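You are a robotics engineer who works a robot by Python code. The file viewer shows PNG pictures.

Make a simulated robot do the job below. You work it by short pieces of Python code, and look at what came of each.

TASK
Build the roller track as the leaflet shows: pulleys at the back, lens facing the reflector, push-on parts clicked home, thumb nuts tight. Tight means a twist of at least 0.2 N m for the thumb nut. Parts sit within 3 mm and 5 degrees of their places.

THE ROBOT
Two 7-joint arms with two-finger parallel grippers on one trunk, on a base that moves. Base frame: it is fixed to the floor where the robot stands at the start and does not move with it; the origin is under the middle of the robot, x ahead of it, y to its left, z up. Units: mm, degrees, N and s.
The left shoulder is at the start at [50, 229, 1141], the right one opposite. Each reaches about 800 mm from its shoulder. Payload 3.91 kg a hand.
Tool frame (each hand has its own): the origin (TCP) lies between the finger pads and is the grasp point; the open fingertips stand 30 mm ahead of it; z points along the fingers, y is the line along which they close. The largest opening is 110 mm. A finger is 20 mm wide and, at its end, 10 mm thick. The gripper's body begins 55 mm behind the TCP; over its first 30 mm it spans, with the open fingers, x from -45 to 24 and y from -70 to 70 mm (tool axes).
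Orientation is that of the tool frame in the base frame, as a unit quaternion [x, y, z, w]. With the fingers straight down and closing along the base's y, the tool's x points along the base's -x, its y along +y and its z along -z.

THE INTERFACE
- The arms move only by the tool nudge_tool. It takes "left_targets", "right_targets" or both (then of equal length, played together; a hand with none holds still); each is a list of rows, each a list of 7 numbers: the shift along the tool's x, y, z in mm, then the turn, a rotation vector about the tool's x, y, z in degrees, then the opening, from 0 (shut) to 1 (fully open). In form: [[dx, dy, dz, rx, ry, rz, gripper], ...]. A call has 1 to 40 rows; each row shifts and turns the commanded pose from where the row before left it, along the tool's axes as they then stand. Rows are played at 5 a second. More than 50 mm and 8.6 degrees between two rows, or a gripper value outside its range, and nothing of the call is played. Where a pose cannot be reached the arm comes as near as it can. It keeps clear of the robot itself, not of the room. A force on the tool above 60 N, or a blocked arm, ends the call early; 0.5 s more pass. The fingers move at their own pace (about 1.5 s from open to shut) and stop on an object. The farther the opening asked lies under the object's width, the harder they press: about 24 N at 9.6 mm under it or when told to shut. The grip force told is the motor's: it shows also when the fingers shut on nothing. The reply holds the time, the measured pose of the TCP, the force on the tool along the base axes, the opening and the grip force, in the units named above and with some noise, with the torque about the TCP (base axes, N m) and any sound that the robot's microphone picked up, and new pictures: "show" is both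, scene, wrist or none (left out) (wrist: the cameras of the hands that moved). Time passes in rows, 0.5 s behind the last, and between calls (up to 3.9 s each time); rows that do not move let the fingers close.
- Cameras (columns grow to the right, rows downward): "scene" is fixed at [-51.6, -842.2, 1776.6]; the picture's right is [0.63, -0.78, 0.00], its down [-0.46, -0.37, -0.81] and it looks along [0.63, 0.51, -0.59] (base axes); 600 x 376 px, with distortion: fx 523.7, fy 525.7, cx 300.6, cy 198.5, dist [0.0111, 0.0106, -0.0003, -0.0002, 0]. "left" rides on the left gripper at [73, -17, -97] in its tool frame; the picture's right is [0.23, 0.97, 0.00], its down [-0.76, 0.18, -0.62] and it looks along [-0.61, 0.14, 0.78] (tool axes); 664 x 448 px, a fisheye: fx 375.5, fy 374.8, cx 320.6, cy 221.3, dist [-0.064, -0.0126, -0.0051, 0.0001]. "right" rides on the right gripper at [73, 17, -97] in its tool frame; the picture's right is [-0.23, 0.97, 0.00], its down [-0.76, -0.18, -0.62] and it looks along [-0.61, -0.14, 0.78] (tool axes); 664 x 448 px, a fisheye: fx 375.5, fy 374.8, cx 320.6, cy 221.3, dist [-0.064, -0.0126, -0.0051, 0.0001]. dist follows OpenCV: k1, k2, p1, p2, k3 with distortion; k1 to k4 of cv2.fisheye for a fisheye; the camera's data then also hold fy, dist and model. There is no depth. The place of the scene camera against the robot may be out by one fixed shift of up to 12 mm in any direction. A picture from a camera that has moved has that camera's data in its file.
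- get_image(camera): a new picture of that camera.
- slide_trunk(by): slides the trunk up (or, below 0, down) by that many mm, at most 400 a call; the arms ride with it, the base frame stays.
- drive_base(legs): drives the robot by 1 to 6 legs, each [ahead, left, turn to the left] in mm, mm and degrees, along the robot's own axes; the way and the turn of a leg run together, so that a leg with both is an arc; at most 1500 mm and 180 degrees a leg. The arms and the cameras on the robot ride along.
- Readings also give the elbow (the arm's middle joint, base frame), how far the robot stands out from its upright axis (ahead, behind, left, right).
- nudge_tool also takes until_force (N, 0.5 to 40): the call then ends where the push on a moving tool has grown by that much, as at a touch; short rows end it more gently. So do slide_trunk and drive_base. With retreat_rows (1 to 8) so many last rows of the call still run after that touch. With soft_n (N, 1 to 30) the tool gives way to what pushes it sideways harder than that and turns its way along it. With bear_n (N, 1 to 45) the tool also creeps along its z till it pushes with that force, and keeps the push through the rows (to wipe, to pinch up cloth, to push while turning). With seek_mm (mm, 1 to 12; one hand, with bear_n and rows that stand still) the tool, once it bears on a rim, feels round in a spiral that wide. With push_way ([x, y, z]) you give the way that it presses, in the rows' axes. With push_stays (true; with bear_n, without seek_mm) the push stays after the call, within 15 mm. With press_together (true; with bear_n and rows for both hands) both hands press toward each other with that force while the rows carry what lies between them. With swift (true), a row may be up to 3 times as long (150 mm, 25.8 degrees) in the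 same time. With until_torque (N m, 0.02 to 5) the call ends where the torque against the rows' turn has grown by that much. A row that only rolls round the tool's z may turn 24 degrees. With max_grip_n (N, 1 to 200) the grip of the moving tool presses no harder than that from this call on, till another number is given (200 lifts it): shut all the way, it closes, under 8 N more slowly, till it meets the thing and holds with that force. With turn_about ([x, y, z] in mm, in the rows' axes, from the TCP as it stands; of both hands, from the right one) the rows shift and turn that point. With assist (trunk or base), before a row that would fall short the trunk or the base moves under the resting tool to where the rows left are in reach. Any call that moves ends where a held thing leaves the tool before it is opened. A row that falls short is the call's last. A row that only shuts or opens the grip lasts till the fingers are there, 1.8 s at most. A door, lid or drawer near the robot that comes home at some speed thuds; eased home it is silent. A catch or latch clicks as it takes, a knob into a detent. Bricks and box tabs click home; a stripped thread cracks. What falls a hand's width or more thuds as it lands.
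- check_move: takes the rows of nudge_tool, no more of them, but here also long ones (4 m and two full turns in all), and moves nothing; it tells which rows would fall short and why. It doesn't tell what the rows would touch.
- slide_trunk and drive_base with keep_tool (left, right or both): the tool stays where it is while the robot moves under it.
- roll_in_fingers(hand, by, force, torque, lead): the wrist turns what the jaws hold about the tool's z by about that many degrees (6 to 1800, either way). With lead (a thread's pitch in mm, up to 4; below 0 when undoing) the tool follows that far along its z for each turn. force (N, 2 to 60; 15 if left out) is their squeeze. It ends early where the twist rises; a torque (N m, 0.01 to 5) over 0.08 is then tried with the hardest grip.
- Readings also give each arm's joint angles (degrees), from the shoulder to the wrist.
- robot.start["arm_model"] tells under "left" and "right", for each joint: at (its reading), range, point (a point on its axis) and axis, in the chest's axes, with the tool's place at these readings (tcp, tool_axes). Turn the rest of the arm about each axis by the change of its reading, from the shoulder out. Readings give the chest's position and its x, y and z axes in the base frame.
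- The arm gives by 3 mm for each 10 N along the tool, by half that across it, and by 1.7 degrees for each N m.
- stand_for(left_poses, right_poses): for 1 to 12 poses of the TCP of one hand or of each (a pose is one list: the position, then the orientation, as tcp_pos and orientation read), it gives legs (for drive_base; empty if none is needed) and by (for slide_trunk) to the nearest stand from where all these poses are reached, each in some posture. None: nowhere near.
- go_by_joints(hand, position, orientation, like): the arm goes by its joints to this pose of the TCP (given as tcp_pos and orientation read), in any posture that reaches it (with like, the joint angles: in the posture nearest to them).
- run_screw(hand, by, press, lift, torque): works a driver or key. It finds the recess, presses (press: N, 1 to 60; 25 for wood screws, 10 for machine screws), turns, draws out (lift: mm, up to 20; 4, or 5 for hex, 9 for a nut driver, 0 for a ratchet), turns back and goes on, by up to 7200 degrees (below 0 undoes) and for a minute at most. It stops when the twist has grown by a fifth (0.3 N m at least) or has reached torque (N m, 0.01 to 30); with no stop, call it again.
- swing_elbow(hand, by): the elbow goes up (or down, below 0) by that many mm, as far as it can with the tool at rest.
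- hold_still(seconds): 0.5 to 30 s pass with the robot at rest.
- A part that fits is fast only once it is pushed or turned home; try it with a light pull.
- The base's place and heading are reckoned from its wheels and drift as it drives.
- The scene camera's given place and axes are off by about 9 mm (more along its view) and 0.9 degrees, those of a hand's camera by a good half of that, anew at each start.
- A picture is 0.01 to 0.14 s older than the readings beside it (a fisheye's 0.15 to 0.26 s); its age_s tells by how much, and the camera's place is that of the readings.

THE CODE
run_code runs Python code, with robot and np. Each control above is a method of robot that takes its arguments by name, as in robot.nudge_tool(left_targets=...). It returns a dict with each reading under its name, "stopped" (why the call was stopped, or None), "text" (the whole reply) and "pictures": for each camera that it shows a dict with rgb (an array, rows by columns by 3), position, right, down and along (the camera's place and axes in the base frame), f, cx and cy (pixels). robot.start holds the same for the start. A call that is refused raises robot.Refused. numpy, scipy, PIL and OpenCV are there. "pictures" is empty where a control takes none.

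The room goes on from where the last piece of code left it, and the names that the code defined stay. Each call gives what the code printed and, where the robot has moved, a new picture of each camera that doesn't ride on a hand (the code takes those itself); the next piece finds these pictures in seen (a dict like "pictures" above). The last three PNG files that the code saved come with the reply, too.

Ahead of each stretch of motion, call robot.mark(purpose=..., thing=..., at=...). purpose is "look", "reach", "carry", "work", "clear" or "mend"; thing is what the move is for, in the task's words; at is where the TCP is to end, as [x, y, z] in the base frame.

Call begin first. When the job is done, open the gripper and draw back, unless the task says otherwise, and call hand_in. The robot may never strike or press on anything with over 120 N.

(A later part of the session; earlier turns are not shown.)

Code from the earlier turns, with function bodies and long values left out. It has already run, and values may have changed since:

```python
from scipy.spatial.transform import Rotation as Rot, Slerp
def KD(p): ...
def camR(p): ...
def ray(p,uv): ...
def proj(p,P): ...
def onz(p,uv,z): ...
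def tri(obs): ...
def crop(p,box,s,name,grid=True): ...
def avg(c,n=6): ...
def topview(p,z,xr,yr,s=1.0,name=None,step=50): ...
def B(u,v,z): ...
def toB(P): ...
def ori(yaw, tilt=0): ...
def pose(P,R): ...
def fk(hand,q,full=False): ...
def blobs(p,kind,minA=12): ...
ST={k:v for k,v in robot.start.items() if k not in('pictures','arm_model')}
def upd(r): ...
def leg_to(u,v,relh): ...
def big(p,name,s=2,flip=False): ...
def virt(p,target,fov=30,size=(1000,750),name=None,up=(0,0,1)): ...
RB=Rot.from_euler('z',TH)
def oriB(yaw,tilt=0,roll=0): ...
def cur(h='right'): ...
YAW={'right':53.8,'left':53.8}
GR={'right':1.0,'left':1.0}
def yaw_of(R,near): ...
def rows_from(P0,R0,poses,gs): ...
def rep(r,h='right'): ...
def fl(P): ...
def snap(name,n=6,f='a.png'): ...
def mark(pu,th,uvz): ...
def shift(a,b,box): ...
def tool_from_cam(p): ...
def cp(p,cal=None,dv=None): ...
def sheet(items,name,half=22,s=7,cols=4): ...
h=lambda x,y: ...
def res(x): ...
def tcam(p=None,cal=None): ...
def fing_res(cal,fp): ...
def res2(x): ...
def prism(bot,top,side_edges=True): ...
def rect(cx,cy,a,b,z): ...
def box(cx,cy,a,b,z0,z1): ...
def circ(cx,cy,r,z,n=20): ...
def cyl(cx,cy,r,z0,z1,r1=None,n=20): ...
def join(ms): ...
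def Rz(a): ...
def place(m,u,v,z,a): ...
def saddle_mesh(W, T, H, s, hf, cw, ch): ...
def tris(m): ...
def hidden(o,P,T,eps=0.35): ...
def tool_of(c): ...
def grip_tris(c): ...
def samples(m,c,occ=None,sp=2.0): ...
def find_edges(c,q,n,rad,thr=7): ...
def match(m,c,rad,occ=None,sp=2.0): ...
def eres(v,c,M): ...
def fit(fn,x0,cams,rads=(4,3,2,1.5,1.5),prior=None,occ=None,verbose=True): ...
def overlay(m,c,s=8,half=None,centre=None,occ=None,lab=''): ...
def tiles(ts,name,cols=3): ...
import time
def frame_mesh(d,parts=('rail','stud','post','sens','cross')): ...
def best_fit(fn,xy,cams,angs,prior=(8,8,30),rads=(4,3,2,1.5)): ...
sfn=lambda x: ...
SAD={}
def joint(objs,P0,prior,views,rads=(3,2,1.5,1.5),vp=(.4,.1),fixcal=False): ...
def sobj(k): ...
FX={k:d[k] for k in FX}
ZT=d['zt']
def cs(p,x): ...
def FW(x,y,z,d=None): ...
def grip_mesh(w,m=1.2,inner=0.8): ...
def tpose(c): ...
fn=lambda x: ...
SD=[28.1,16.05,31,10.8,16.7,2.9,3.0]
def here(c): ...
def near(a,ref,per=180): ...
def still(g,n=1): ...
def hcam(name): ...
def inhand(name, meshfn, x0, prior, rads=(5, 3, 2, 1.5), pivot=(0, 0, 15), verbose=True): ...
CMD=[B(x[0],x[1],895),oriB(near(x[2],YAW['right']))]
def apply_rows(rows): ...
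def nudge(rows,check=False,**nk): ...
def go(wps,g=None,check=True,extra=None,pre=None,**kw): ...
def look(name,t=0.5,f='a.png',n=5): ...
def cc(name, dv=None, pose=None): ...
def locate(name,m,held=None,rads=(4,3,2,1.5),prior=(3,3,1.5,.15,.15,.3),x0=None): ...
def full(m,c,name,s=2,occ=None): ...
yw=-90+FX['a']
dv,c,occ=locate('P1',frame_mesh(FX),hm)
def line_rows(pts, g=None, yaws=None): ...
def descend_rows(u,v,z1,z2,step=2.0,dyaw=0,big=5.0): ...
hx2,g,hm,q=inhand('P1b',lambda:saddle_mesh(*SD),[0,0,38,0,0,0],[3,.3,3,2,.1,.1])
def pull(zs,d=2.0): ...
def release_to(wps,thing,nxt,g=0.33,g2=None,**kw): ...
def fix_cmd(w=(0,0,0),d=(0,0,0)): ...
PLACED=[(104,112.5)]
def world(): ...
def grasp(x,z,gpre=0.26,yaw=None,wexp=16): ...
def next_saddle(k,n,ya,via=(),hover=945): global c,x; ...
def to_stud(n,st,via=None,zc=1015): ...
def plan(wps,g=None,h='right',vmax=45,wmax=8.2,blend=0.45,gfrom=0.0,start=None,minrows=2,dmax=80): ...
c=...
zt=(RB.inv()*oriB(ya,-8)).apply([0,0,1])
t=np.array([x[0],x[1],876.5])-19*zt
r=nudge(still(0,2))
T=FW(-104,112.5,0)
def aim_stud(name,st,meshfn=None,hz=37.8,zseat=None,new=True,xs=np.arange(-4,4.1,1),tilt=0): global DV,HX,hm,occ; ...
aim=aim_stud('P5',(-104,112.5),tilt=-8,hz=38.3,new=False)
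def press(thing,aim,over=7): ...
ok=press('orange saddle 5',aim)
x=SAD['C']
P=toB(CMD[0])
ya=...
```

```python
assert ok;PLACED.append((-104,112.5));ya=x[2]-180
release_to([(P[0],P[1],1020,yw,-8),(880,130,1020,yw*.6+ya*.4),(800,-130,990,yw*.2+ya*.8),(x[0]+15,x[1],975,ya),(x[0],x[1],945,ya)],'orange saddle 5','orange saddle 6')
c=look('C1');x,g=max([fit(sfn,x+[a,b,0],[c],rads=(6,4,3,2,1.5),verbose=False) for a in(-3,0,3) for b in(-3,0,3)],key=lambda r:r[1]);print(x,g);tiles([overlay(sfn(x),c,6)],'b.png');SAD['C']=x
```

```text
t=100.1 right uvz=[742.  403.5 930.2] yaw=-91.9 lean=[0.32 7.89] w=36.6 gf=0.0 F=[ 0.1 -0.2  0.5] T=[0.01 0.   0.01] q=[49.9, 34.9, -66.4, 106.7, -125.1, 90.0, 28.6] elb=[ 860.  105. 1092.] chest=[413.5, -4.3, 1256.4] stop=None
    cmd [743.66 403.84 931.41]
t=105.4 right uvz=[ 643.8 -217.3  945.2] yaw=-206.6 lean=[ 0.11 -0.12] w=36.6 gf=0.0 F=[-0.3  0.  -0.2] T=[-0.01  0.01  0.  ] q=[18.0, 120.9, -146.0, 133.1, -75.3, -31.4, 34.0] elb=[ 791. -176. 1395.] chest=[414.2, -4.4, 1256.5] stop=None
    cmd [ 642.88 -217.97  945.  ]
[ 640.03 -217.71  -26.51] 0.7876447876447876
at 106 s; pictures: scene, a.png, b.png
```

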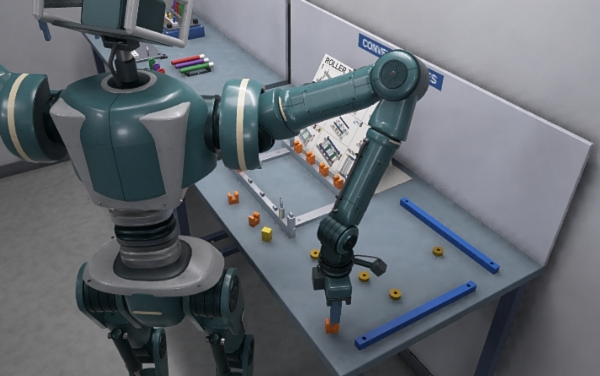

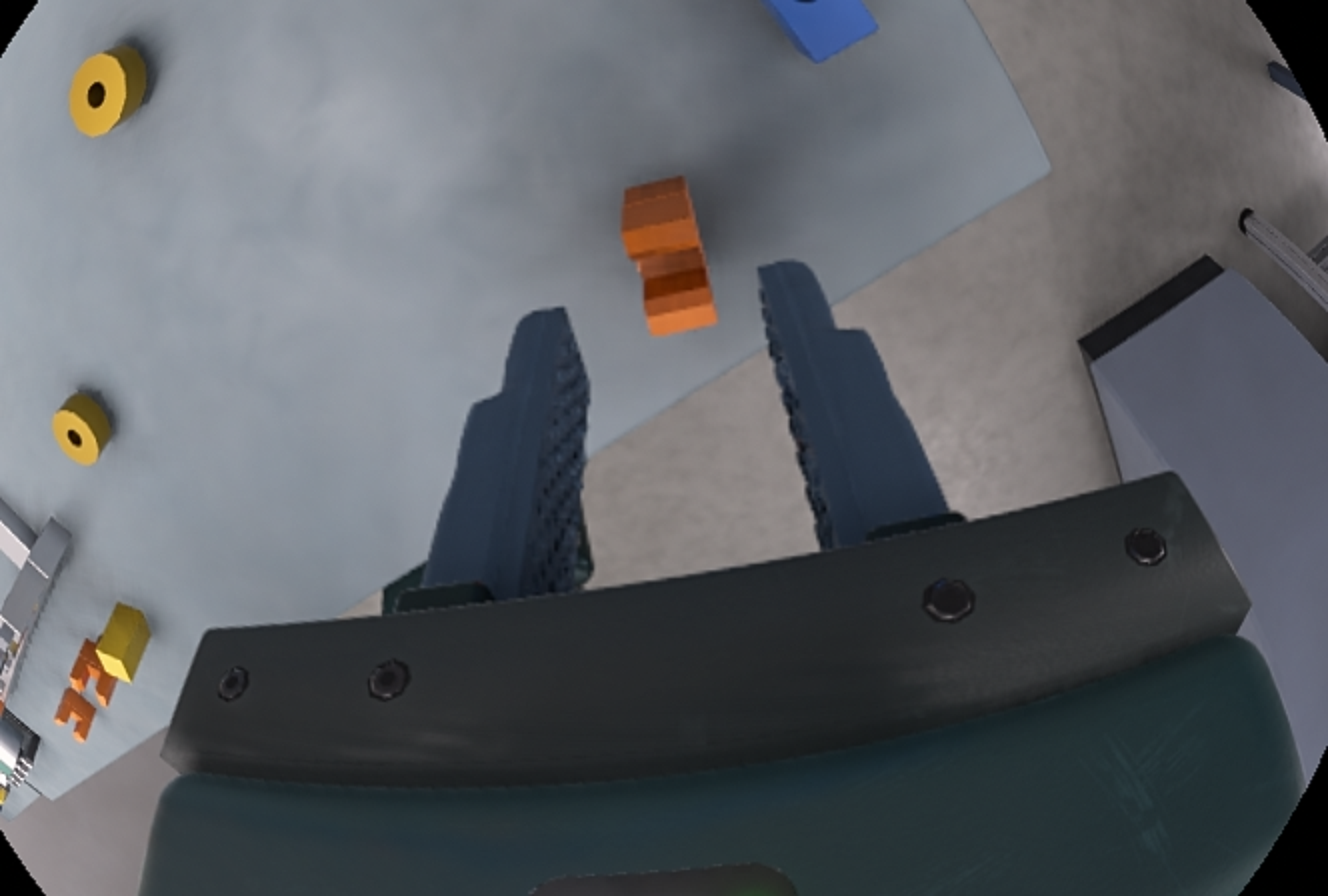

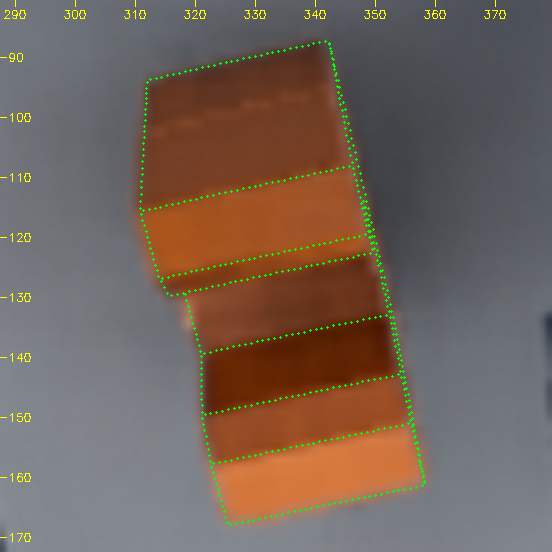

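```python
grasp(SAD['C'],895);ya=YAW['right']
aim=to_stud(6,(-104,37.5,-90),via=[(x[0]+5,x[1],975,ya),(800,-130,990,yw*.2+ya*.8),(870,130,1010,yw*.7+ya*.3)],zc=1005)
```

```text
t=108.2 right uvz=[ 639.  -218.4  894.7] yaw=-206.5 lean=[ 0.11 -0.12] w=15.8 gf=24.2 F=[-0.8 -0.3 -0.2] T=[-0.03  0.    0.01] q=[9.8, 101.7, -140.9, 128.0, -65.0, -45.1, 35.3] elb=[ 840. -167. 1306.] chest=[412.7, -4.5, 1255.2] stop=None
   >> left_mean force: [0.04, -0.03, 0.22] | right_mean force: [-0.02, -0.09, 0.06]
    cmd [ 640.03 -217.71  895.  ]
CHECK: right hand would fall short: row 20 (row 20: joint 1, 2 at its end (1 is at the shoulder); short by 13.0 mm and 0.0 degrees; another posture of the arm reaches the last pose; with assist the robot looks for a place from which the rows are in reach)
Traceback (most recent call last):
  File "code39", line 3, in <module>
    aim=to_stud(6,(-104,37.5,-90),via=[(x[0]+5,x[1],975,ya),(800,-130,990,yw*.2+ya*.8),(870,130,1010,yw*.7+ya*.3)],zc=1005)
  File "code32", line 12, in to_stud
    go((via or [(P[0],P[1],985,YAW['right'])])+[(T[0],T[1],zc,yw),(T[0],T[1],962,yw)])
    ~~^^^^^^^^^^^^^^^^^^^^^^^^^^^^^^^^^^^^^^^^^^^^^^^^^^^^^^^^^^^^^^^^^^^^^^^^^^^^^^^^
  File "code24", line 18, in go
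    return nudge((pre or [])+rows+(extra or []),check,**nk)
  File "code24", line 10, in nudge
    if not t.startswith('every row'): print('CHECK:',t); raise RuntimeError('not in reach')
                                                         ^^^^^^^^^^^^^^^^^^^^^^^^^^^^^^^^^^
RuntimeError: not in reach
at 108 s; pictures: scene
```

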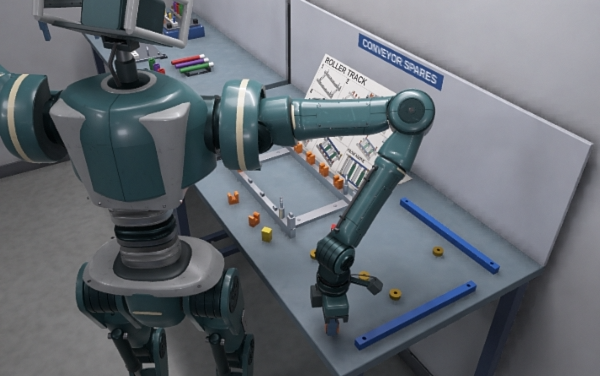

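```python
T=FW(-104,37.5,0)
def chk(wps,**kw):
    rows,_,_,_=plan(wps,start=tuple(CMD),**kw);t=robot.check_move(right_targets=rows)['text'];print(len(rows),t[:170]);return t.startswith('every')
cands=[[(x[0]+5,x[1],z1,ya),(u1,v1,z2,yw*k+ya*(1-k)),(u2,130,z3,yw*.7+ya*.3),(T[0]+du,T[1],zc,yw),(T[0],T[1],962,yw)] for z1,u1,v1,z2,k,u2,z3,zc,du in
 [(960,800,-130,965,.2,860,975,980,0),(975,880,-180,990,.3,900,1010,1005,0),(960,880,-180,965,.3,870,975,980,0),(975,950,-180,1000,.4,900,1010,1005,0),(960,780,-110,960,.3,830,965,975,0)]]
oks=[chk(w) for w in cands]
```

```text
19 right hand would fall short: row 19 (row 19: joint 1, 2 at its end (1 is at the shoulder); short by 12.0 mm and 0.0 degrees; another posture of the arm reaches the last p
22 right hand would fall short: row 12, 13, 14, 15, 16, 17, 18, 19, 20 (row 12: joint 2, 5 at its end (1 is at the shoulder); short by 34.0 mm and 5.0 degrees; another postu
21 right hand would fall short: row 13, 14, 15, 16, 17, 18, 19, 20 (row 13: joint 2 at its end (1 is at the shoulder); short by 39.0 mm and 6.0 degrees; another posture of t
23 right hand would fall short: row 13, 14, 15, 16, 17, 18, 19, 20, 21 (row 13: joint 2, 5 at its end (1 is at the shoulder); short by 33.0 mm and 4.0 degrees; another postu
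18 right hand would fall short: row 9 (row 9: joint 4 at its end (1 is at the shoulder); short by 43.0 mm and 8.0 degrees; another posture of the arm reaches the last pose;
at 108 s; pictures: scene
```

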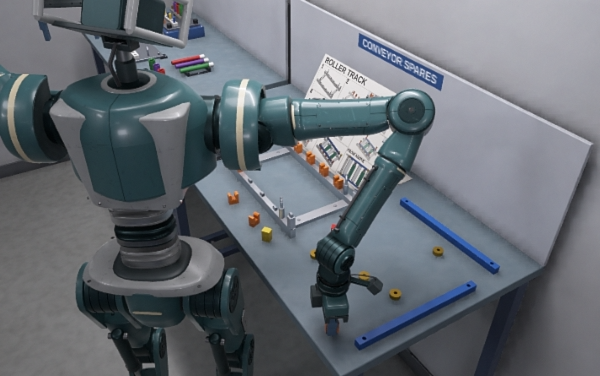

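```python
rng=np.random.default_rng(0);good=[]
import re
t0=time.time()
def chk(wps,quiet=False,**kw):
    rows,_,_,_=plan(wps,start=tuple(CMD),**kw);t=robot.check_move(right_targets=rows)['text']
    if not quiet: print(len(rows),t[:170])
    return t.startswith('every')
for i in range(30):
    z1=rng.uniform(945,985);a1=rng.uniform(-55,-25);r1=rng.uniform(245,330);z2=rng.uniform(950,1020);k=rng.uniform(0,.5);u2=rng.uniform(830,890);z3=rng.uniform(965,1020);k2=rng.uniform(k,1);zc=rng.uniform(975,1010)
    w=[(x[0]+5,x[1],z1,ya),(607+r1*np.cos(np.radians(a1)),30+r1*np.sin(np.radians(a1)),z2,yw*k+ya*(1-k)),(u2,130,z3,yw*k2+ya*(1-k2)),(T[0],T[1],zc,yw),(T[0],T[1],962,yw)]
    if chk(w,True): good.append(w);print(np.array(w).round(0).tolist())
    if time.time()-t0>60: break
print(i,time.time()-t0)
```

```text
[[645.0, -218.0, 981.0, -207.0], [806.0, -192.0, 956.0, -159.0], [877.0, 130.0, 978.0, -100.0], [742.0, 330.0, 977.0, -92.0], [742.0, 330.0, 962.0, -92.0]]
[[645.0, -218.0, 968.0, -207.0], [817.0, -187.0, 964.0, -153.0], [852.0, 130.0, 971.0, -114.0], [742.0, 330.0, 1007.0, -92.0], [742.0, 330.0, 962.0, -92.0]]
29 18.593132972717285
at 108 s; pictures: scene
```

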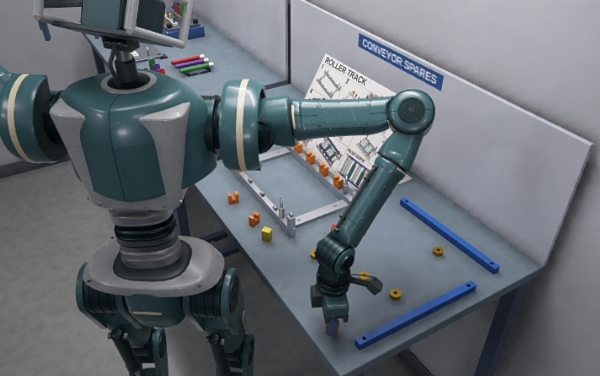

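```python
mark('carry','orange saddle 6 to the front rail',(T[0],T[1],924.5))
go(good[1]);aim=aim_stud('P6',(-104,37.5))
```

```text
t=113.4 right uvz=[740.9 330.4 962.1] yaw=-91.7 lean=[ 0.34 -0.11] w=15.8 gf=24.1 F=[ 0.3  0.1 -0.9] T=[-0.01  0.02 -0.03] q=[52.5, 43.9, -67.6, 119.3, -115.6, 98.0, 33.9] elb=[ 885.   68. 1120.] chest=[412.7, -4.2, 1255.5] stop=None
    cmd [741.62 329.88 962.  ]
in hand [ 0.72  0.08 38.2   0.22  0.01 -0.  ] good 0.65
locate [-0.03  0.54 -0.74  0.05  0.05  0.12] sd [0.14 0.11 0.32 0.1  0.08 0.03] n 482 / 503 rms 0.41 good 0.73
aim [741.61 328.56 925.37  -0.12] shift [-0.01 -1.32]
at 114 s; pictures: scene, a.png, b.png
```

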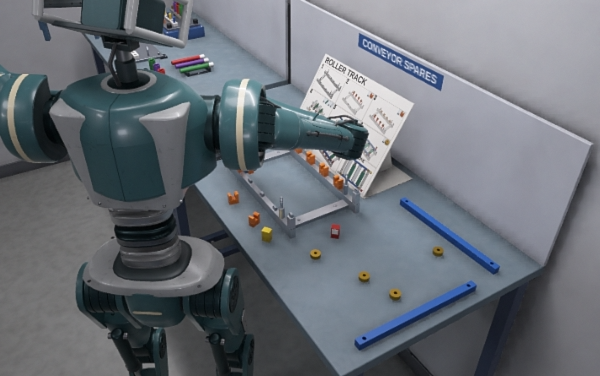

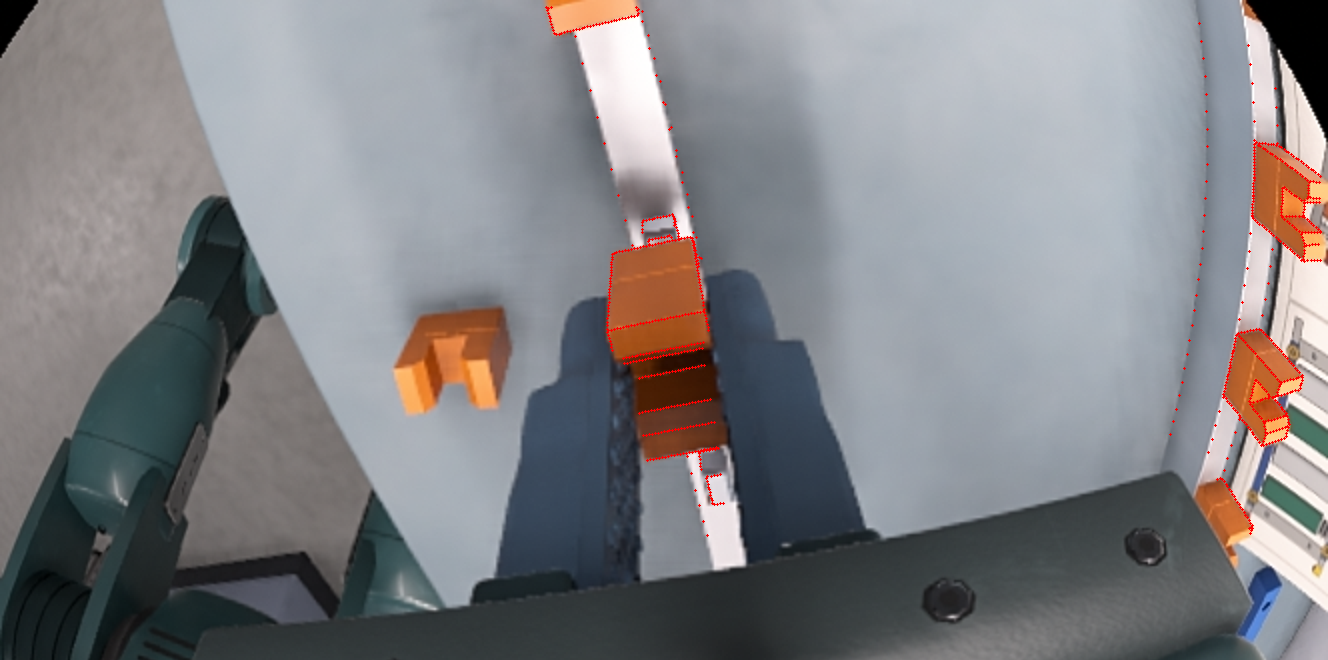

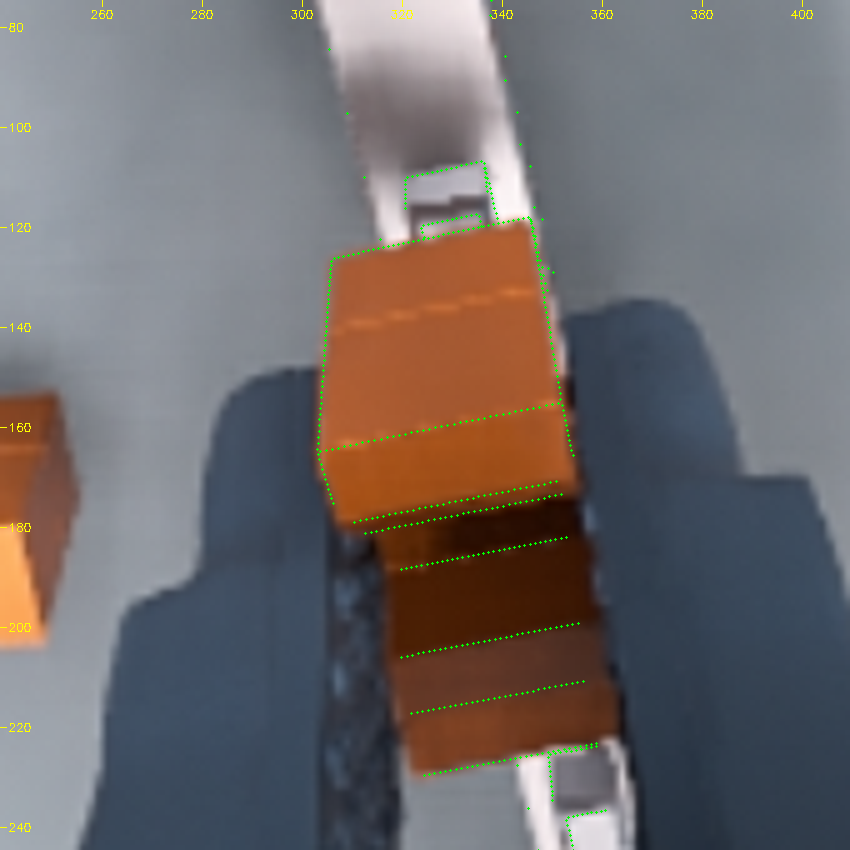

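```python
x,g=fit(sfn,SAD['A'],[cc('P6',DV)]);SAD['A']=x
ok=press('orange saddle 6',aim)
def refit(fn,x,c,d=3):
    x,g=max([fit(fn,x+np.r_[a,b,np.zeros(len(x)-2)],[c],rads=(5,3,2,1.5),verbose=False) for a in(-d,0,d) for b in(-d,0,d)],key=lambda r:r[1]);print('part',x,'good %.2f'%g);return x,g
if ok:
    PLACED.append((-104,37.5));P=toB(CMD[0]);ya=near(x[2],0)
    release_to([(P[0],P[1],985,yw),(x[0],x[1],980,ya),(x[0],x[1],945,ya)],'orange saddle 6','orange saddle 7')
    c=look('A1');x,g=refit(sfn,x,c);tiles([overlay(sfn(x),c,6)],'b.png');SAD['A']=x
```

```text
fit [671.56 304.88 -11.08] sd [0.03 0.04 0.22] n 216 / 221 rms 0.33 good 0.84
t=116.9 right uvz=[740.8 327.6 923.7] yaw=-91.8 lean=[ 0.25 -0.05] w=15.8 gf=23.9 F=[ 3.  -8.3 21.1] T=[-0.18  0.09 -0.02] q=[49.1, 43.7, -70.0, 116.4, -120.1, 93.6, 32.2] elb=[ 879.   63. 1106.] chest=[410.8, -6.8, 1255.5] stop=None
   >> heard: snap
    cmd [741.61 328.56 918.37]
seat 923.6 expected 925.3694822301131
t=118.2 right uvz=[740.8 327.7 923.8] yaw=-91.7 lean=[ 0.18 -0.14] w=15.8 gf=24.2 F=[ 1.2 -3.2 -4.3] T=[-0.01 -0.01 -0.02] q=[49.1, 43.8, -70.0, 116.7, -120.0, 93.8, 32.5] elb=[ 879.   62. 1108.] chest=[412.3, -5.0, 1256.7] stop=None
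   >> left_mean force: [-0.19, -0.29, -0.13] | right_mean force: [0.2, -2.56, -4.3]
    cmd [741.61 328.56 928.1 ]
pull -4.3
t=118.8 right uvz=[738.9 328.3 927.4] yaw=-91.7 lean=[ 0.18 -0.14] w=36.8 gf=0.0 F=[0.1 0.9 0.2] T=[ 0.02  0.01 -0.04] q=[49.2, 43.6, -69.9, 116.7, -119.9, 93.9, 32.6] elb=[ 879.   62. 1108.] chest=[411.9, -4.6, 1256.8] stop=None
    cmd [741.61 328.56 926.6 ]
t=121.7 right uvz=[670.5 305.4 944.3] yaw=-10.7 lean=[ 0.24 -0.21] w=36.8 gf=0.1 F=[ 0.  -0.1  0.7] T=[0.01 0.01 0.01] q=[56.5, 40.2, -81.4, 127.2, -118.4, 94.5, -31.2] elb=[ 880.   93. 1120.] chest=[412.0, -4.8, 1256.8] stop=None
    cmd [671.56 304.88 945.  ]
part [674.13 304.1  -11.11] good 0.85
at 122 s; pictures: scene, a.png, b.png
```

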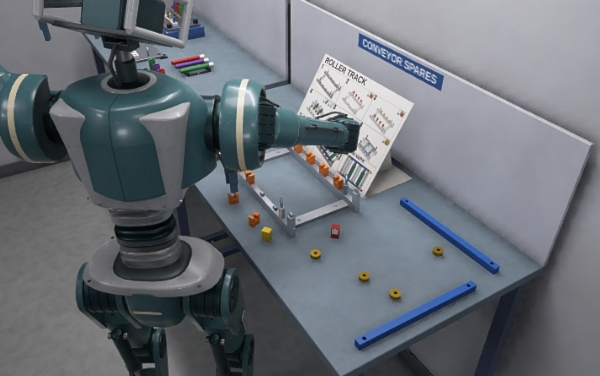

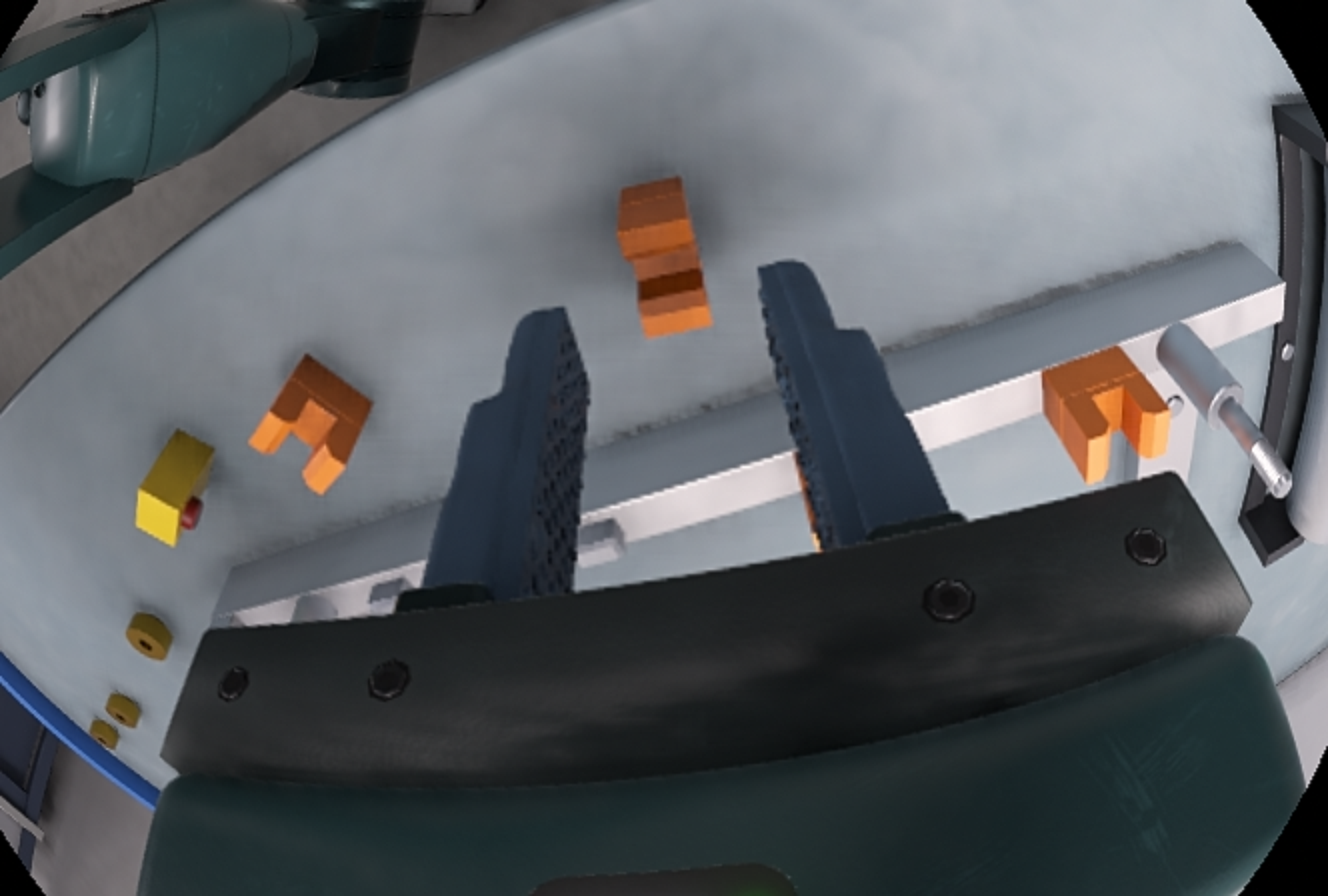

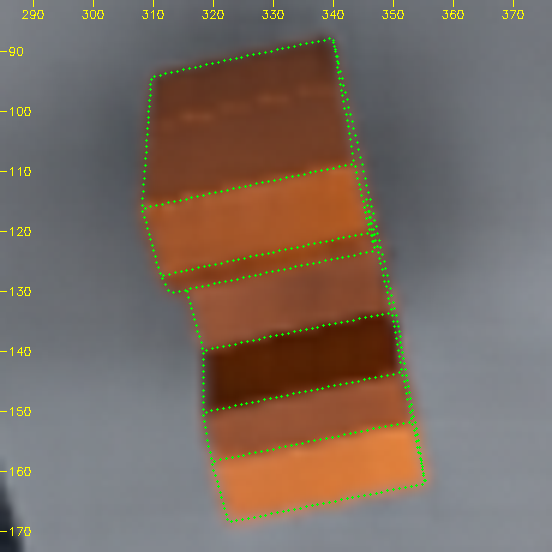

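```python
x=SAD['A'].copy();x[0]-=.6
grasp(x,895)
aim=to_stud(7,(-104,-37.5,-90),via=[(x[0],x[1],980,YAW['right'])],zc=982)
```

```text
t=124.5 right uvz=[673.1 304.8 893.9] yaw=-10.9 lean=[ 0.24 -0.21] w=15.9 gf=23.9 F=[-0.2  0.8  0.3] T=[-0.01  0.02  0.  ] q=[52.0, 40.1, -85.3, 122.3, -125.2, 88.7, -33.6] elb=[ 872.   85. 1104.] chest=[412.0, -4.7, 1256.7] stop=None
   >> left_mean force: [0.08, -0.24, 0.05] | right_mean force: [-0.13, 0.22, 0.5]
    cmd [673.53 304.1  895.  ]
t=127.7 right uvz=[738.7 256.8 961.1] yaw=-91.6 lean=[-0.14 -0.18] w=15.9 gf=24.5 F=[ 0.6 -0.1 -0.7] T=[0.02 0.02 0.03] q=[46.9, 56.9, -66.7, 132.9, -115.7, 94.7, 35.9] elb=[ 892.   -1. 1137.] chest=[412.1, -4.7, 1256.8] stop=None
    cmd [739.06 254.92 962.  ]
in hand [-0.39  0.01 36.73  0.88  0.01  0.  ] good 0.71
locate [-0.09  1.28 -1.91 -0.26  0.22  0.28] sd [0.14 0.1  0.32 0.08 0.08 0.03] n 544 / 575 rms 0.41 good 0.71
aim [739.41 254.33 925.08  -0.28] shift [ 0.35 -0.6 ]
at 128 s; pictures: scene, a.png, b.png
```

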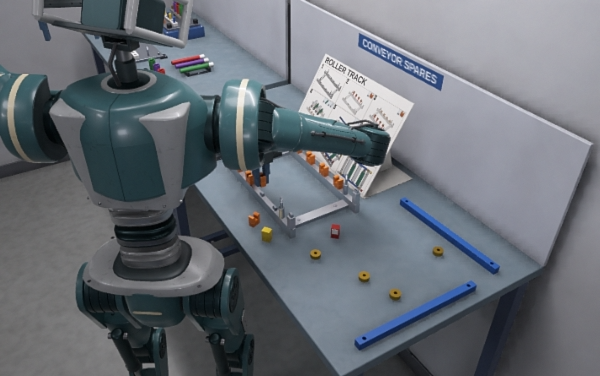

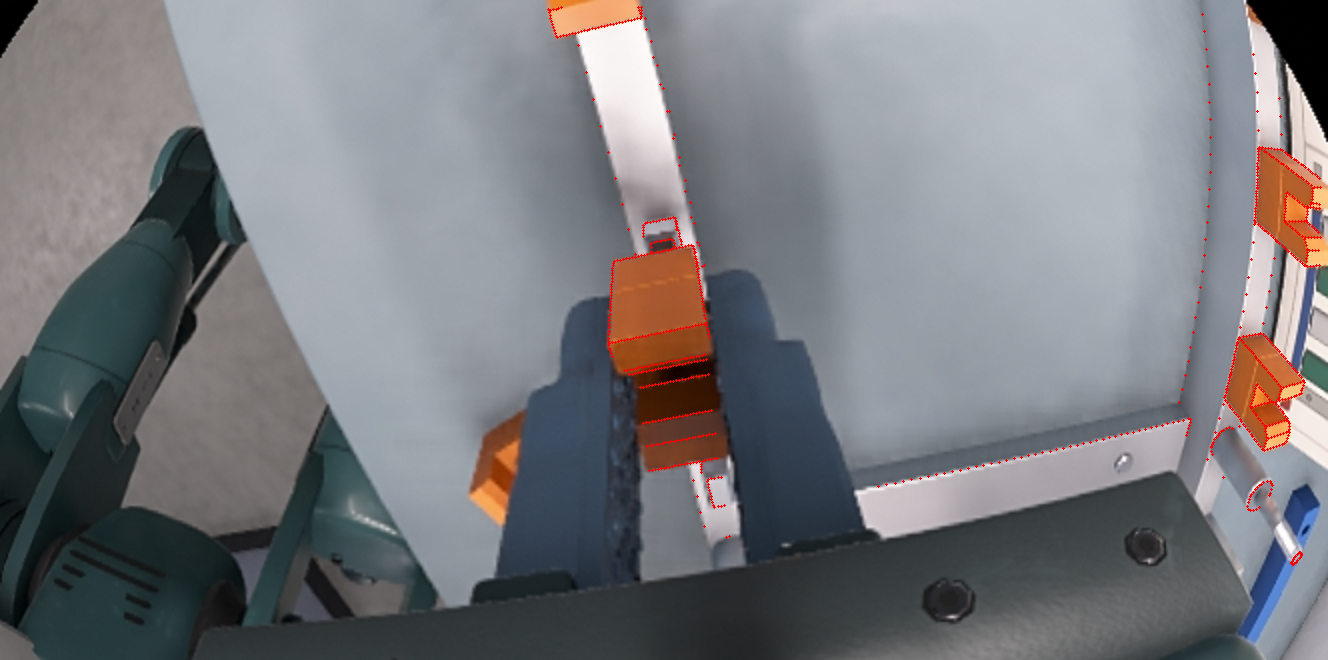

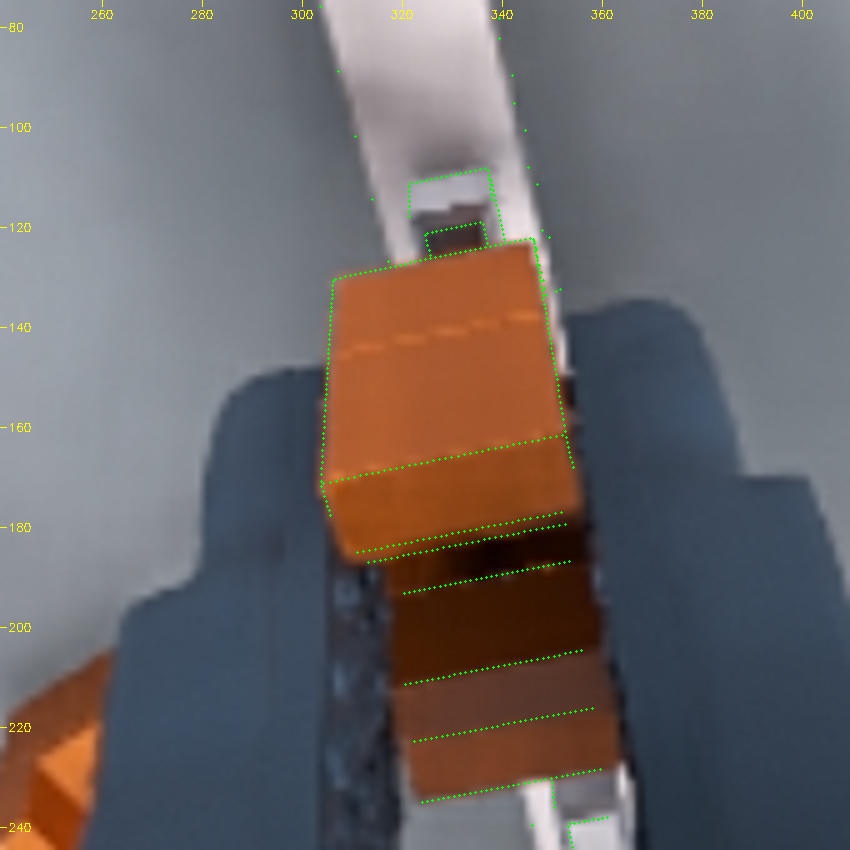

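```python
OFF=[np.zeros(3),Rot.identity()]
def cur(h='right'): return OFF[1].apply(np.array(ST[h+'_tcp_pos'],float))+OFF[0],OFF[1]*Rot.from_quat(ST[h+'_orientation'])
def base_now():
    x_,y_,h_=ST['robot x, y, heading'];p=toB(OFF[1].apply([x_,y_,0])+OFF[0]);return p[0],p[1],h_+18.4+np.degrees(OFF[1].as_rotvec()[2])
def leg_to(u,v,relh):
    u0,v0,h0=base_now();d=(Rz(-h0)@[u-u0,v-v0,0])[:2];th=np.radians(relh-h0)
    if abs(th)>1e-4: d=np.linalg.solve(np.array([[np.sin(th),np.cos(th)-1],[1-np.cos(th),np.sin(th)]])/th,d)
    return [float(d[0]),float(d[1]),float(relh-h0)]
def drive(leg):
    u0,v0,h0=base_now();r=upd(robot.drive_base(legs=[leg]));txt=r['stopped'];r=upd(robot.hold_still(seconds=0.5));u1,v1,h1=base_now()
    Rd=Rot.from_euler('z',h1-h0,degrees=True);CMD[:]=[Rd.apply(CMD[0]-B(u0,v0,0))+B(u1,v1,0),Rd*CMD[1]];YAW['right']+=h1-h0
    rep(r);print('   base',np.array(base_now()),'cmd',toB(CMD[0]),'stopped',txt)
def relocate(dv):
    # the hand is really at cmd+dv (u,v,yaw): shift the odometry frame accordingly
    Rd=Rot.from_euler('z',dv[5],degrees=True);P=CMD[0].copy();t=P+B(dv[0],dv[1],0)-Rd.apply(P)
    OFF[:]=[Rd.apply(OFF[0])+t,Rd*OFF[1]];CMD[:]=[Rd.apply(CMD[0])+t,Rd*CMD[1]]
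ok=press('orange saddle 7',aim)
if ok:
    PLACED.append((-104,-37.5));P=toB(CMD[0]);x=SAD['B'];ya=near(x[2],-160);fix_cmd((-.05,0,.15),(0,.5,-.8))
    mark('clear','orange saddle 7',(P[0],P[1],985));nudge([[0,0,1.5,0,0,0,.33],[0,0,0,0,0,0,.33]])
    mark('reach','orange saddle 8',(x[0],x[1],895))
    go([(P[0],P[1],965,yw),(P[0]-5,P[1],985,ya)],dmax=8)
    u0,v0,h0=base_now();drive(leg_to(u0-62,v0-69,h0))
    go([(x[0],x[1],945,ya)])
    c=look('B1');dv,c,_=locate('B1',world(),rads=(10,7,4,3,2,1.5),prior=(10,10,1.5,.15,.15,1));full(world(),c,'a.png')
```

```text
t=131.0 right uvz=[737.9 254.8 924.1] yaw=-92.2 lean=[-0.05 -0.25] w=15.9 gf=23.7 F=[ 1.8 -1.7 16.1] T=[-0.17  0.01 -0.03] q=[42.8, 56.2, -69.6, 129.5, -121.7, 90.2, 34.6] elb=[ 885.   -3. 1121.] chest=[410.8, -5.1, 1255.9] stop=None
   >> heard: snap
    cmd [739.41 254.33 918.08]
seat 924.9 expected 925.0758226346697
t=132.3 right uvz=[737.7 253.8 928. ] yaw=-92.1 lean=[-0.05 -0.25] w=15.9 gf=24.2 F=[ 2.3 -0.8 -0.6] T=[-0.03 -0.05 -0.01] q=[43.2, 56.2, -69.3, 130.1, -121.1, 90.9, 35.0] elb=[ 887.   -7. 1122.] chest=[413.4, -4.3, 1256.1] stop=None
   >> left_mean force: [0.18, 0.13, 0.02] | right_mean force: [1.45, -1.26, -1.69] | heard: pop
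    cmd [739.41 254.33 929.4 ]
pull -1.69
at 132 s; pictures: scene
```

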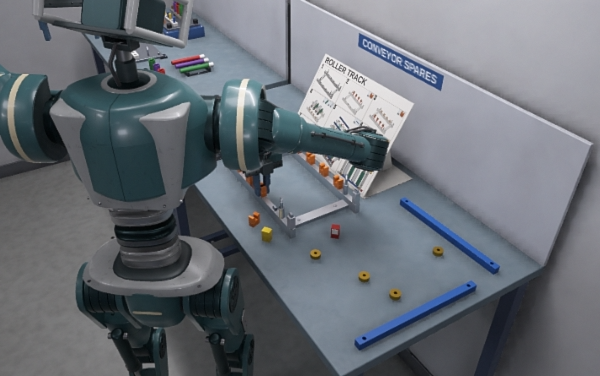

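```python
mark('work','press orange saddle 7 home again',aim[:3])
P=toB(CMD[0]);nudge(line_rows([[P[0],P[1],935],[P[0],P[1],940]]))
def press(thing,aim,over=8,pd=5.0):
    mark('work','press '+thing+' home',aim[:3]);zs=aim[2];off=CMD[0][2]-ST['right_tcp_pos'][2]
    r=nudge(descend_rows(aim[0],aim[1],zs+12,zs-over,step=2.5,dyaw=aim[3]),until_force=30)
    ok='snap' in r['text'] or 'click' in r['text']
    if not ok or r['stopped']: return False
    z1=r['right_tcp_pos'][2]+off;print('seat',z1,'expected',zs)
    mark('work','check '+thing+' with a light pull',aim[:3]);f=pull(max(z1,zs),pd);print('pull',f)
    return f<-3 and 'pop' not in ST['text']
a2=aim.copy();a2[3]=0
ok=press('orange saddle 7',a2,over=9);print(ok)
```

```text
t=133.2 right uvz=[737.5 256.  938. ] yaw=-92.1 lean=[-0.11 -0.34] w=15.9 gf=23.9 F=[ 0.5  1.  -0.3] T=[ 0.01 -0.01  0.  ] q=[44.2, 56.5, -68.3, 131.1, -119.4, 92.2, 35.4] elb=[ 888.   -7. 1126.] chest=[413.3, -4.1, 1256.1] stop=None
    cmd [739.41 254.33 940.  ]
t=135.7 right uvz=[737.8 255.3 923.7] yaw=-92.1 lean=[ 0.11 -0.23] w=16.0 gf=24.6 F=[ 1.3 -4.6 23.2] T=[-0.14  0.04 -0.01] q=[42.6, 56.2, -69.4, 129.5, -121.8, 90.3, 34.5] elb=[ 888.   -7. 1122.] chest=[410.3, -6.0, 1255.6] stop=None
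   >> heard: snap
    cmd [739.41 254.33 916.08]
seat 925.7 expected 925.0758226346697
t=137.0 right uvz=[739.5 256.1 930.3] yaw=-92.1 lean=[-0.11 -0.34] w=15.9 gf=23.9 F=[-0.3 -0.3  0.2] T=[-0.04 -0.01  0.  ] q=[43.2, 56.4, -68.8, 130.2, -120.7, 91.1, 34.8] elb=[ 887.   -9. 1124.] chest=[414.0, -4.8, 1256.2] stop=None
   >> left_mean force: [-0.06, 0.06, 0.08] | right_mean force: [-0.49, -1.06, -0.68] | heard: pop
    cmd [739.41 254.33 930.7 ]
pull -0.68
False
at 137 s; pictures: scene
```

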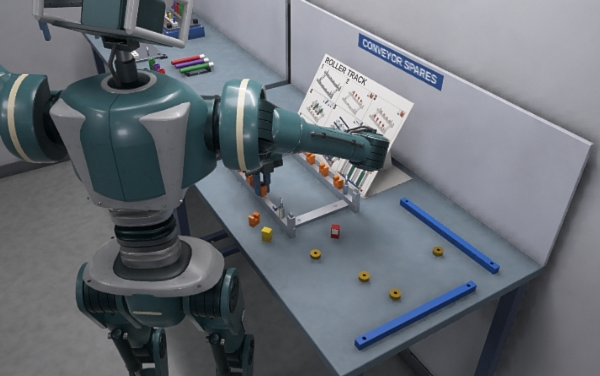

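```python
mark('work','press orange saddle 7 home again',aim[:3])
P=toB(CMD[0]);nudge(line_rows([[P[0],P[1],935],[P[0],P[1],940]]))
def pull2(zs,f0,z0,target=4.0):
    # unload, then pull to about target newtons, judging the stiffness from the press
    P=toB(CMD[0]);z=zs;r=nudge(line_rows([[P[0],P[1],(P[2]+z)/2],[P[0],P[1],z]])+still(GR['right'],2));f=r['right_mean force'][2]
    k=np.clip((f0-f)/(z-z0),1.7,3.3)
    for i in range(3):
        if f<-target+1 or 'pop' in r['text']: break
        z+=(f+target)/k;r=nudge(line_rows([[P[0],P[1],z]])+still(GR['right'],2));f=r['right_mean force'][2]
    print('pull',f,'k',k);return f<-2.5 and 'pop' not in r['text']
def press(thing,aim,over=8):
    mark('work','press '+thing+' home',aim[:3]);zs=aim[2]
    r=nudge(descend_rows(aim[0],aim[1],zs+12,zs-over,step=2.5,dyaw=aim[3]),until_force=30)
    ok='snap' in r['text'] or 'click' in r['text']
    if not ok or r['stopped']: return False
    mark('work','check '+thing+' with a light pull',aim[:3]);return pull2(zs,r['right_wrist_force'][2],zs-over)
ok=press('orange saddle 7',a2,over=9);print(ok)
```

```text
t=137.7 right uvz=[737.6 255.8 939.2] yaw=-92.1 lean=[-0.11 -0.34] w=15.9 gf=24.3 F=[ 0.6 -0.   0.1] T=[0.04 0.04 0.  ] q=[44.1, 56.6, -68.0, 131.1, -119.3, 92.3, 35.2] elb=[ 888.   -4. 1125.] chest=[414.0, -4.7, 1256.2] stop=None
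    cmd [739.41 254.33 940.  ]
t=140.2 right uvz=[738.8 255.  923.8] yaw=-92.1 lean=[0.16 0.02] w=15.9 gf=24.2 F=[ 1.8 -3.8 20.6] T=[-0.15  0.    0.  ] q=[43.8, 56.5, -70.7, 129.6, -121.5, 89.7, 35.0] elb=[ 886.   -7. 1125.] chest=[411.1, -5.0, 1255.4] stop=None
   >> heard: snap
    cmd [739.41 254.33 916.08]
t=141.1 right uvz=[738.9 255.1 923.8] yaw=-92.1 lean=[ 0.09 -0.07] w=15.9 gf=24.0 F=[-0.8  0.2 -2.9] T=[ 0.02 -0.    0.01] q=[43.8, 56.6, -70.6, 129.9, -121.4, 89.8, 35.1] elb=[ 886.   -7. 1125.] chest=[412.7, -3.4, 1255.2] stop=None
   >> left_mean force: [0.19, 0.15, 0.12] | right_mean force: [0.21, -0.25, -2.0]
    cmd [739.41 254.33 925.08]
t=141.8 right uvz=[738.9 255.1 923.8] yaw=-92.1 lean=[ 0.09 -0.07] w=15.9 gf=23.7 F=[-1.6 -2.3 -6.6] T=[ 0.06 -0.04 -0.03] q=[43.8, 56.5, -70.6, 129.8, -121.4, 89.8, 35.1] elb=[ 886.   -7. 1125.] chest=[412.6, -3.6, 1255.4] stop=None
   >> left_mean force: [-0.07, -0.31, -0.19] | right_mean force: [-1.55, -0.61, -5.85]
    cmd [739.41 254.33 925.87]
pull -5.85 k 2.511111111111111
True
at 142 s; pictures: scene
```

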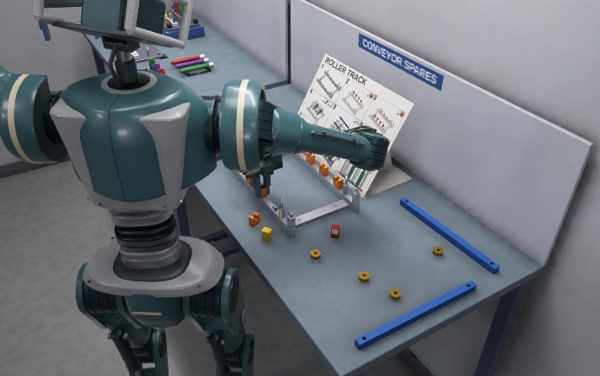

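```python
PLACED.append((-104,-37.5));x=SAD['B'];ya=near(x[2],-160);fix_cmd((-.05,0,.15),(0,.5,-.8));P=toB(CMD[0])
mark('clear','orange saddle 7',(P[0],P[1],985));nudge([[0,0,1,0,0,0,.33],[0,0,0,0,0,0,.33]])
mark('reach','orange saddle 8',(x[0],x[1],895))
go([(P[0],P[1],965,yw),(P[0]-5,P[1],985,ya)],dmax=8)
u0,v0,h0=base_now();drive(leg_to(u0-62,v0-69,h0))
go([(x[0],x[1],945,ya)])
c=look('B1');dv,c,_=locate('B1',world(),rads=(10,7,4,3,2,1.5),prior=(10,10,1.5,.15,.15,1));full(world(),c,'a.png')
c=cc('B1');x,g=refit(sfn,x,c,4);tiles([overlay(sfn(x),c,6)],'b.png')
```

```text
t=143.1 right uvz=[738.5 253.4 924.8] yaw=-92.2 lean=[ 0.09 -0.07] w=36.8 gf=0.0 F=[-0.3  0.4 -0.9] T=[-0.02  0.03 -0.01] q=[43.9, 56.5, -70.5, 129.9, -121.4, 89.9, 35.1] elb=[ 886.   -7. 1125.] chest=[412.5, -3.4, 1255.5] stop=None
    cmd [739.41 254.83 924.07]
t=145.9 right uvz=[732.5 255.9 984.4] yaw=-160.6 lean=[0.07 0.15] w=36.8 gf=0.1 F=[ 0.  -0.1  0.8] T=[0.   0.02 0.01] q=[42.7, 54.6, -57.2, 135.6, -114.0, 102.0, 105.2] elb=[ 883.   -0. 1120.] chest=[412.5, -3.4, 1255.5] stop=None
    cmd [734.41 254.83 985.  ]
t=147.8 right uvz=[671.2 186.  985.3] yaw=-160.5 lean=[0. 0.] w=36.8 gf=0.0 F=[-0.3  0.4 -0.5] T=[0.   0.03 0.02] q=[42.8, 54.4, -57.3, 135.5, -113.9, 102.1, 105.1] elb=[ 823.  -67. 1120.] chest=[333.7, -49.9, 1254.2] stop=None
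   >> left_mean force: [0.11, 0.27, -0.03] | right_mean force: [-0.18, 0.23, 0.13]
   base [331.06  57.86  54.  ] cmd [673.53 185.18 985.  ] stopped None
t=149.5 right uvz=[674.4 189.5 945.5] yaw=-160.3 lean=[-0.07 -0.15] w=36.8 gf=0.0 F=[-0.5 -0.5  0.7] T=[-0.03 -0.02  0.03] q=[38.7, 53.9, -60.6, 131.6, -120.5, 97.2, 102.4] elb=[ 817.  -72. 1109.] chest=[333.7, -49.9, 1254.2] stop=None
    cmd [674.98 187.93 945.  ]
locate [-0.68  2.22 -0.86 -0.15 -0.06  0.07] sd [0.06 0.08 0.12 0.05 0.08 0.02] n 675 / 711 rms 0.44 good 0.74
part [675.81 185.68  19.71] good 0.85
at 150 s; pictures: scene, a.png, b.png
```

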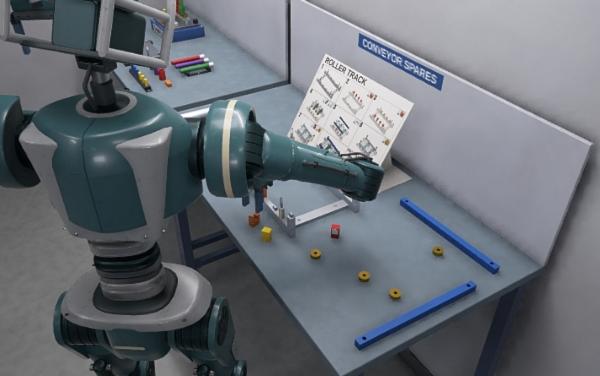

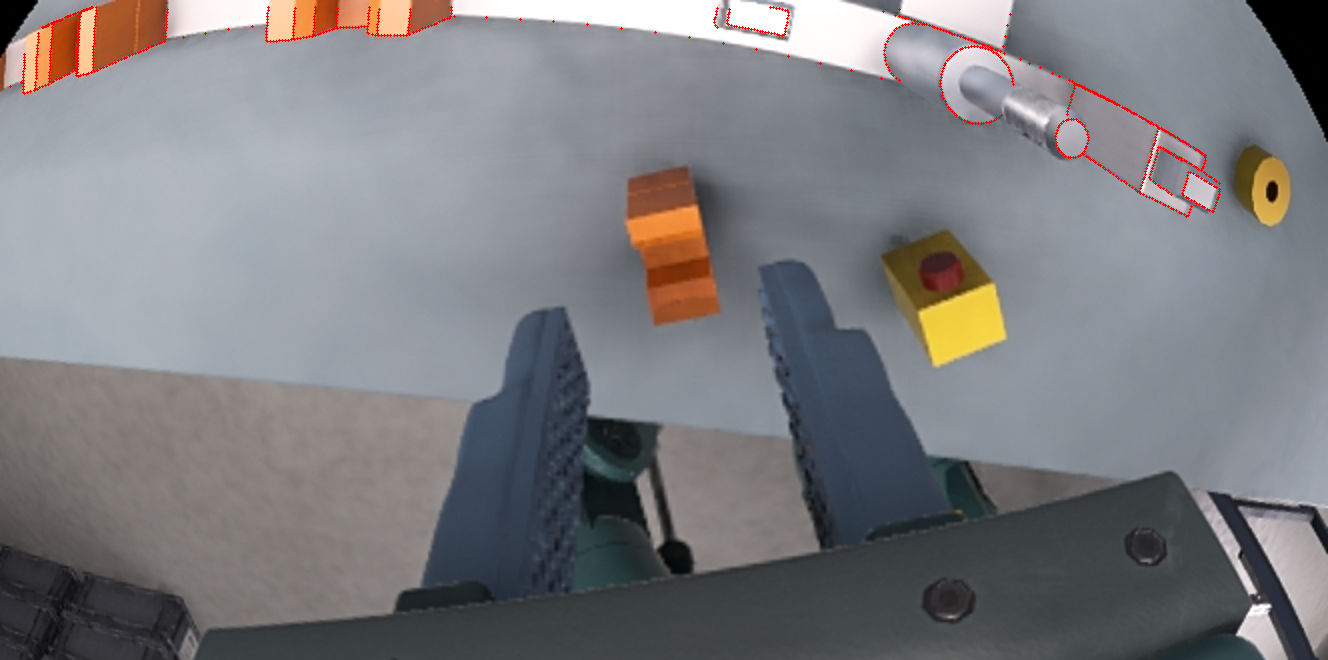

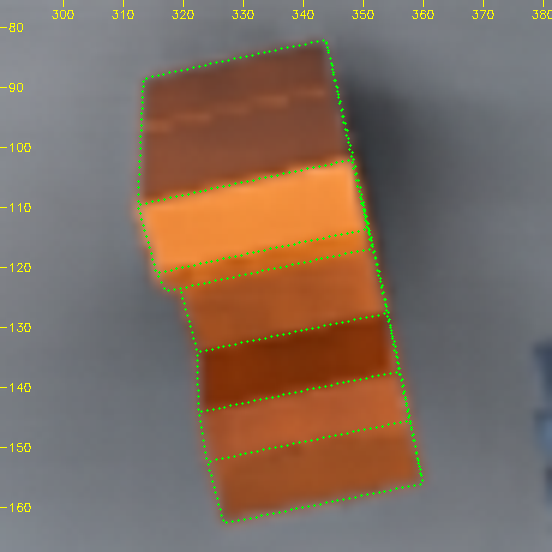

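```python
DVS={'B1':dv}
fix_cmd(d=(dv[0],dv[1],0));x=x+[dv[0],dv[1],0]
grasp(x,895.5)
aim=to_stud(8,(-104,-112.5,-90),via=[(x[0],x[1],972,YAW['right'])],zc=976)
```

```text
t=152.5 right uvz=[673.6 188.7 896.2] yaw=-159.9 lean=[ 0.04 -0.11] w=15.5 gf=24.0 F=[-0.2 -0.2  0.4] T=[0.   0.02 0.  ] q=[33.9, 53.3, -64.2, 126.7, -127.6, 90.6, 99.4] elb=[ 809.  -80. 1094.] chest=[333.7, -49.9, 1254.2] stop=None
   >> left_mean force: [0.31, 0.1, 0.11] | right_mean force: [-0.19, 0.04, -0.21]
    cmd [675.13 187.9  895.5 ]
t=155.4 right uvz=[734.5 180.9 962.2] yaw=-91.6 lean=[0.04 0.25] w=15.5 gf=24.1 F=[-0.5 -0.2  0.4] T=[-0.04  0.01  0.01] q=[45.0, 64.1, -61.2, 127.7, -112.3, 90.8, 24.0] elb=[ 830. -102. 1154.] chest=[333.7, -49.9, 1254.2] stop=None
    cmd [736.5  179.97 962.  ]
in hand [ 0.42  0.04 38.2   0.55  0.01  0.  ] good 0.70
locate [-1.62  1.43  0.17 -0.03  0.13  0.18] sd [0.11 0.12 0.24 0.08 0.07 0.03] n 553 / 611 rms 0.39 good 0.73
aim [738.23 178.16 924.46  -0.18] shift [ 1.73 -1.81]
at 156 s; pictures: scene, a.png, b.png
```

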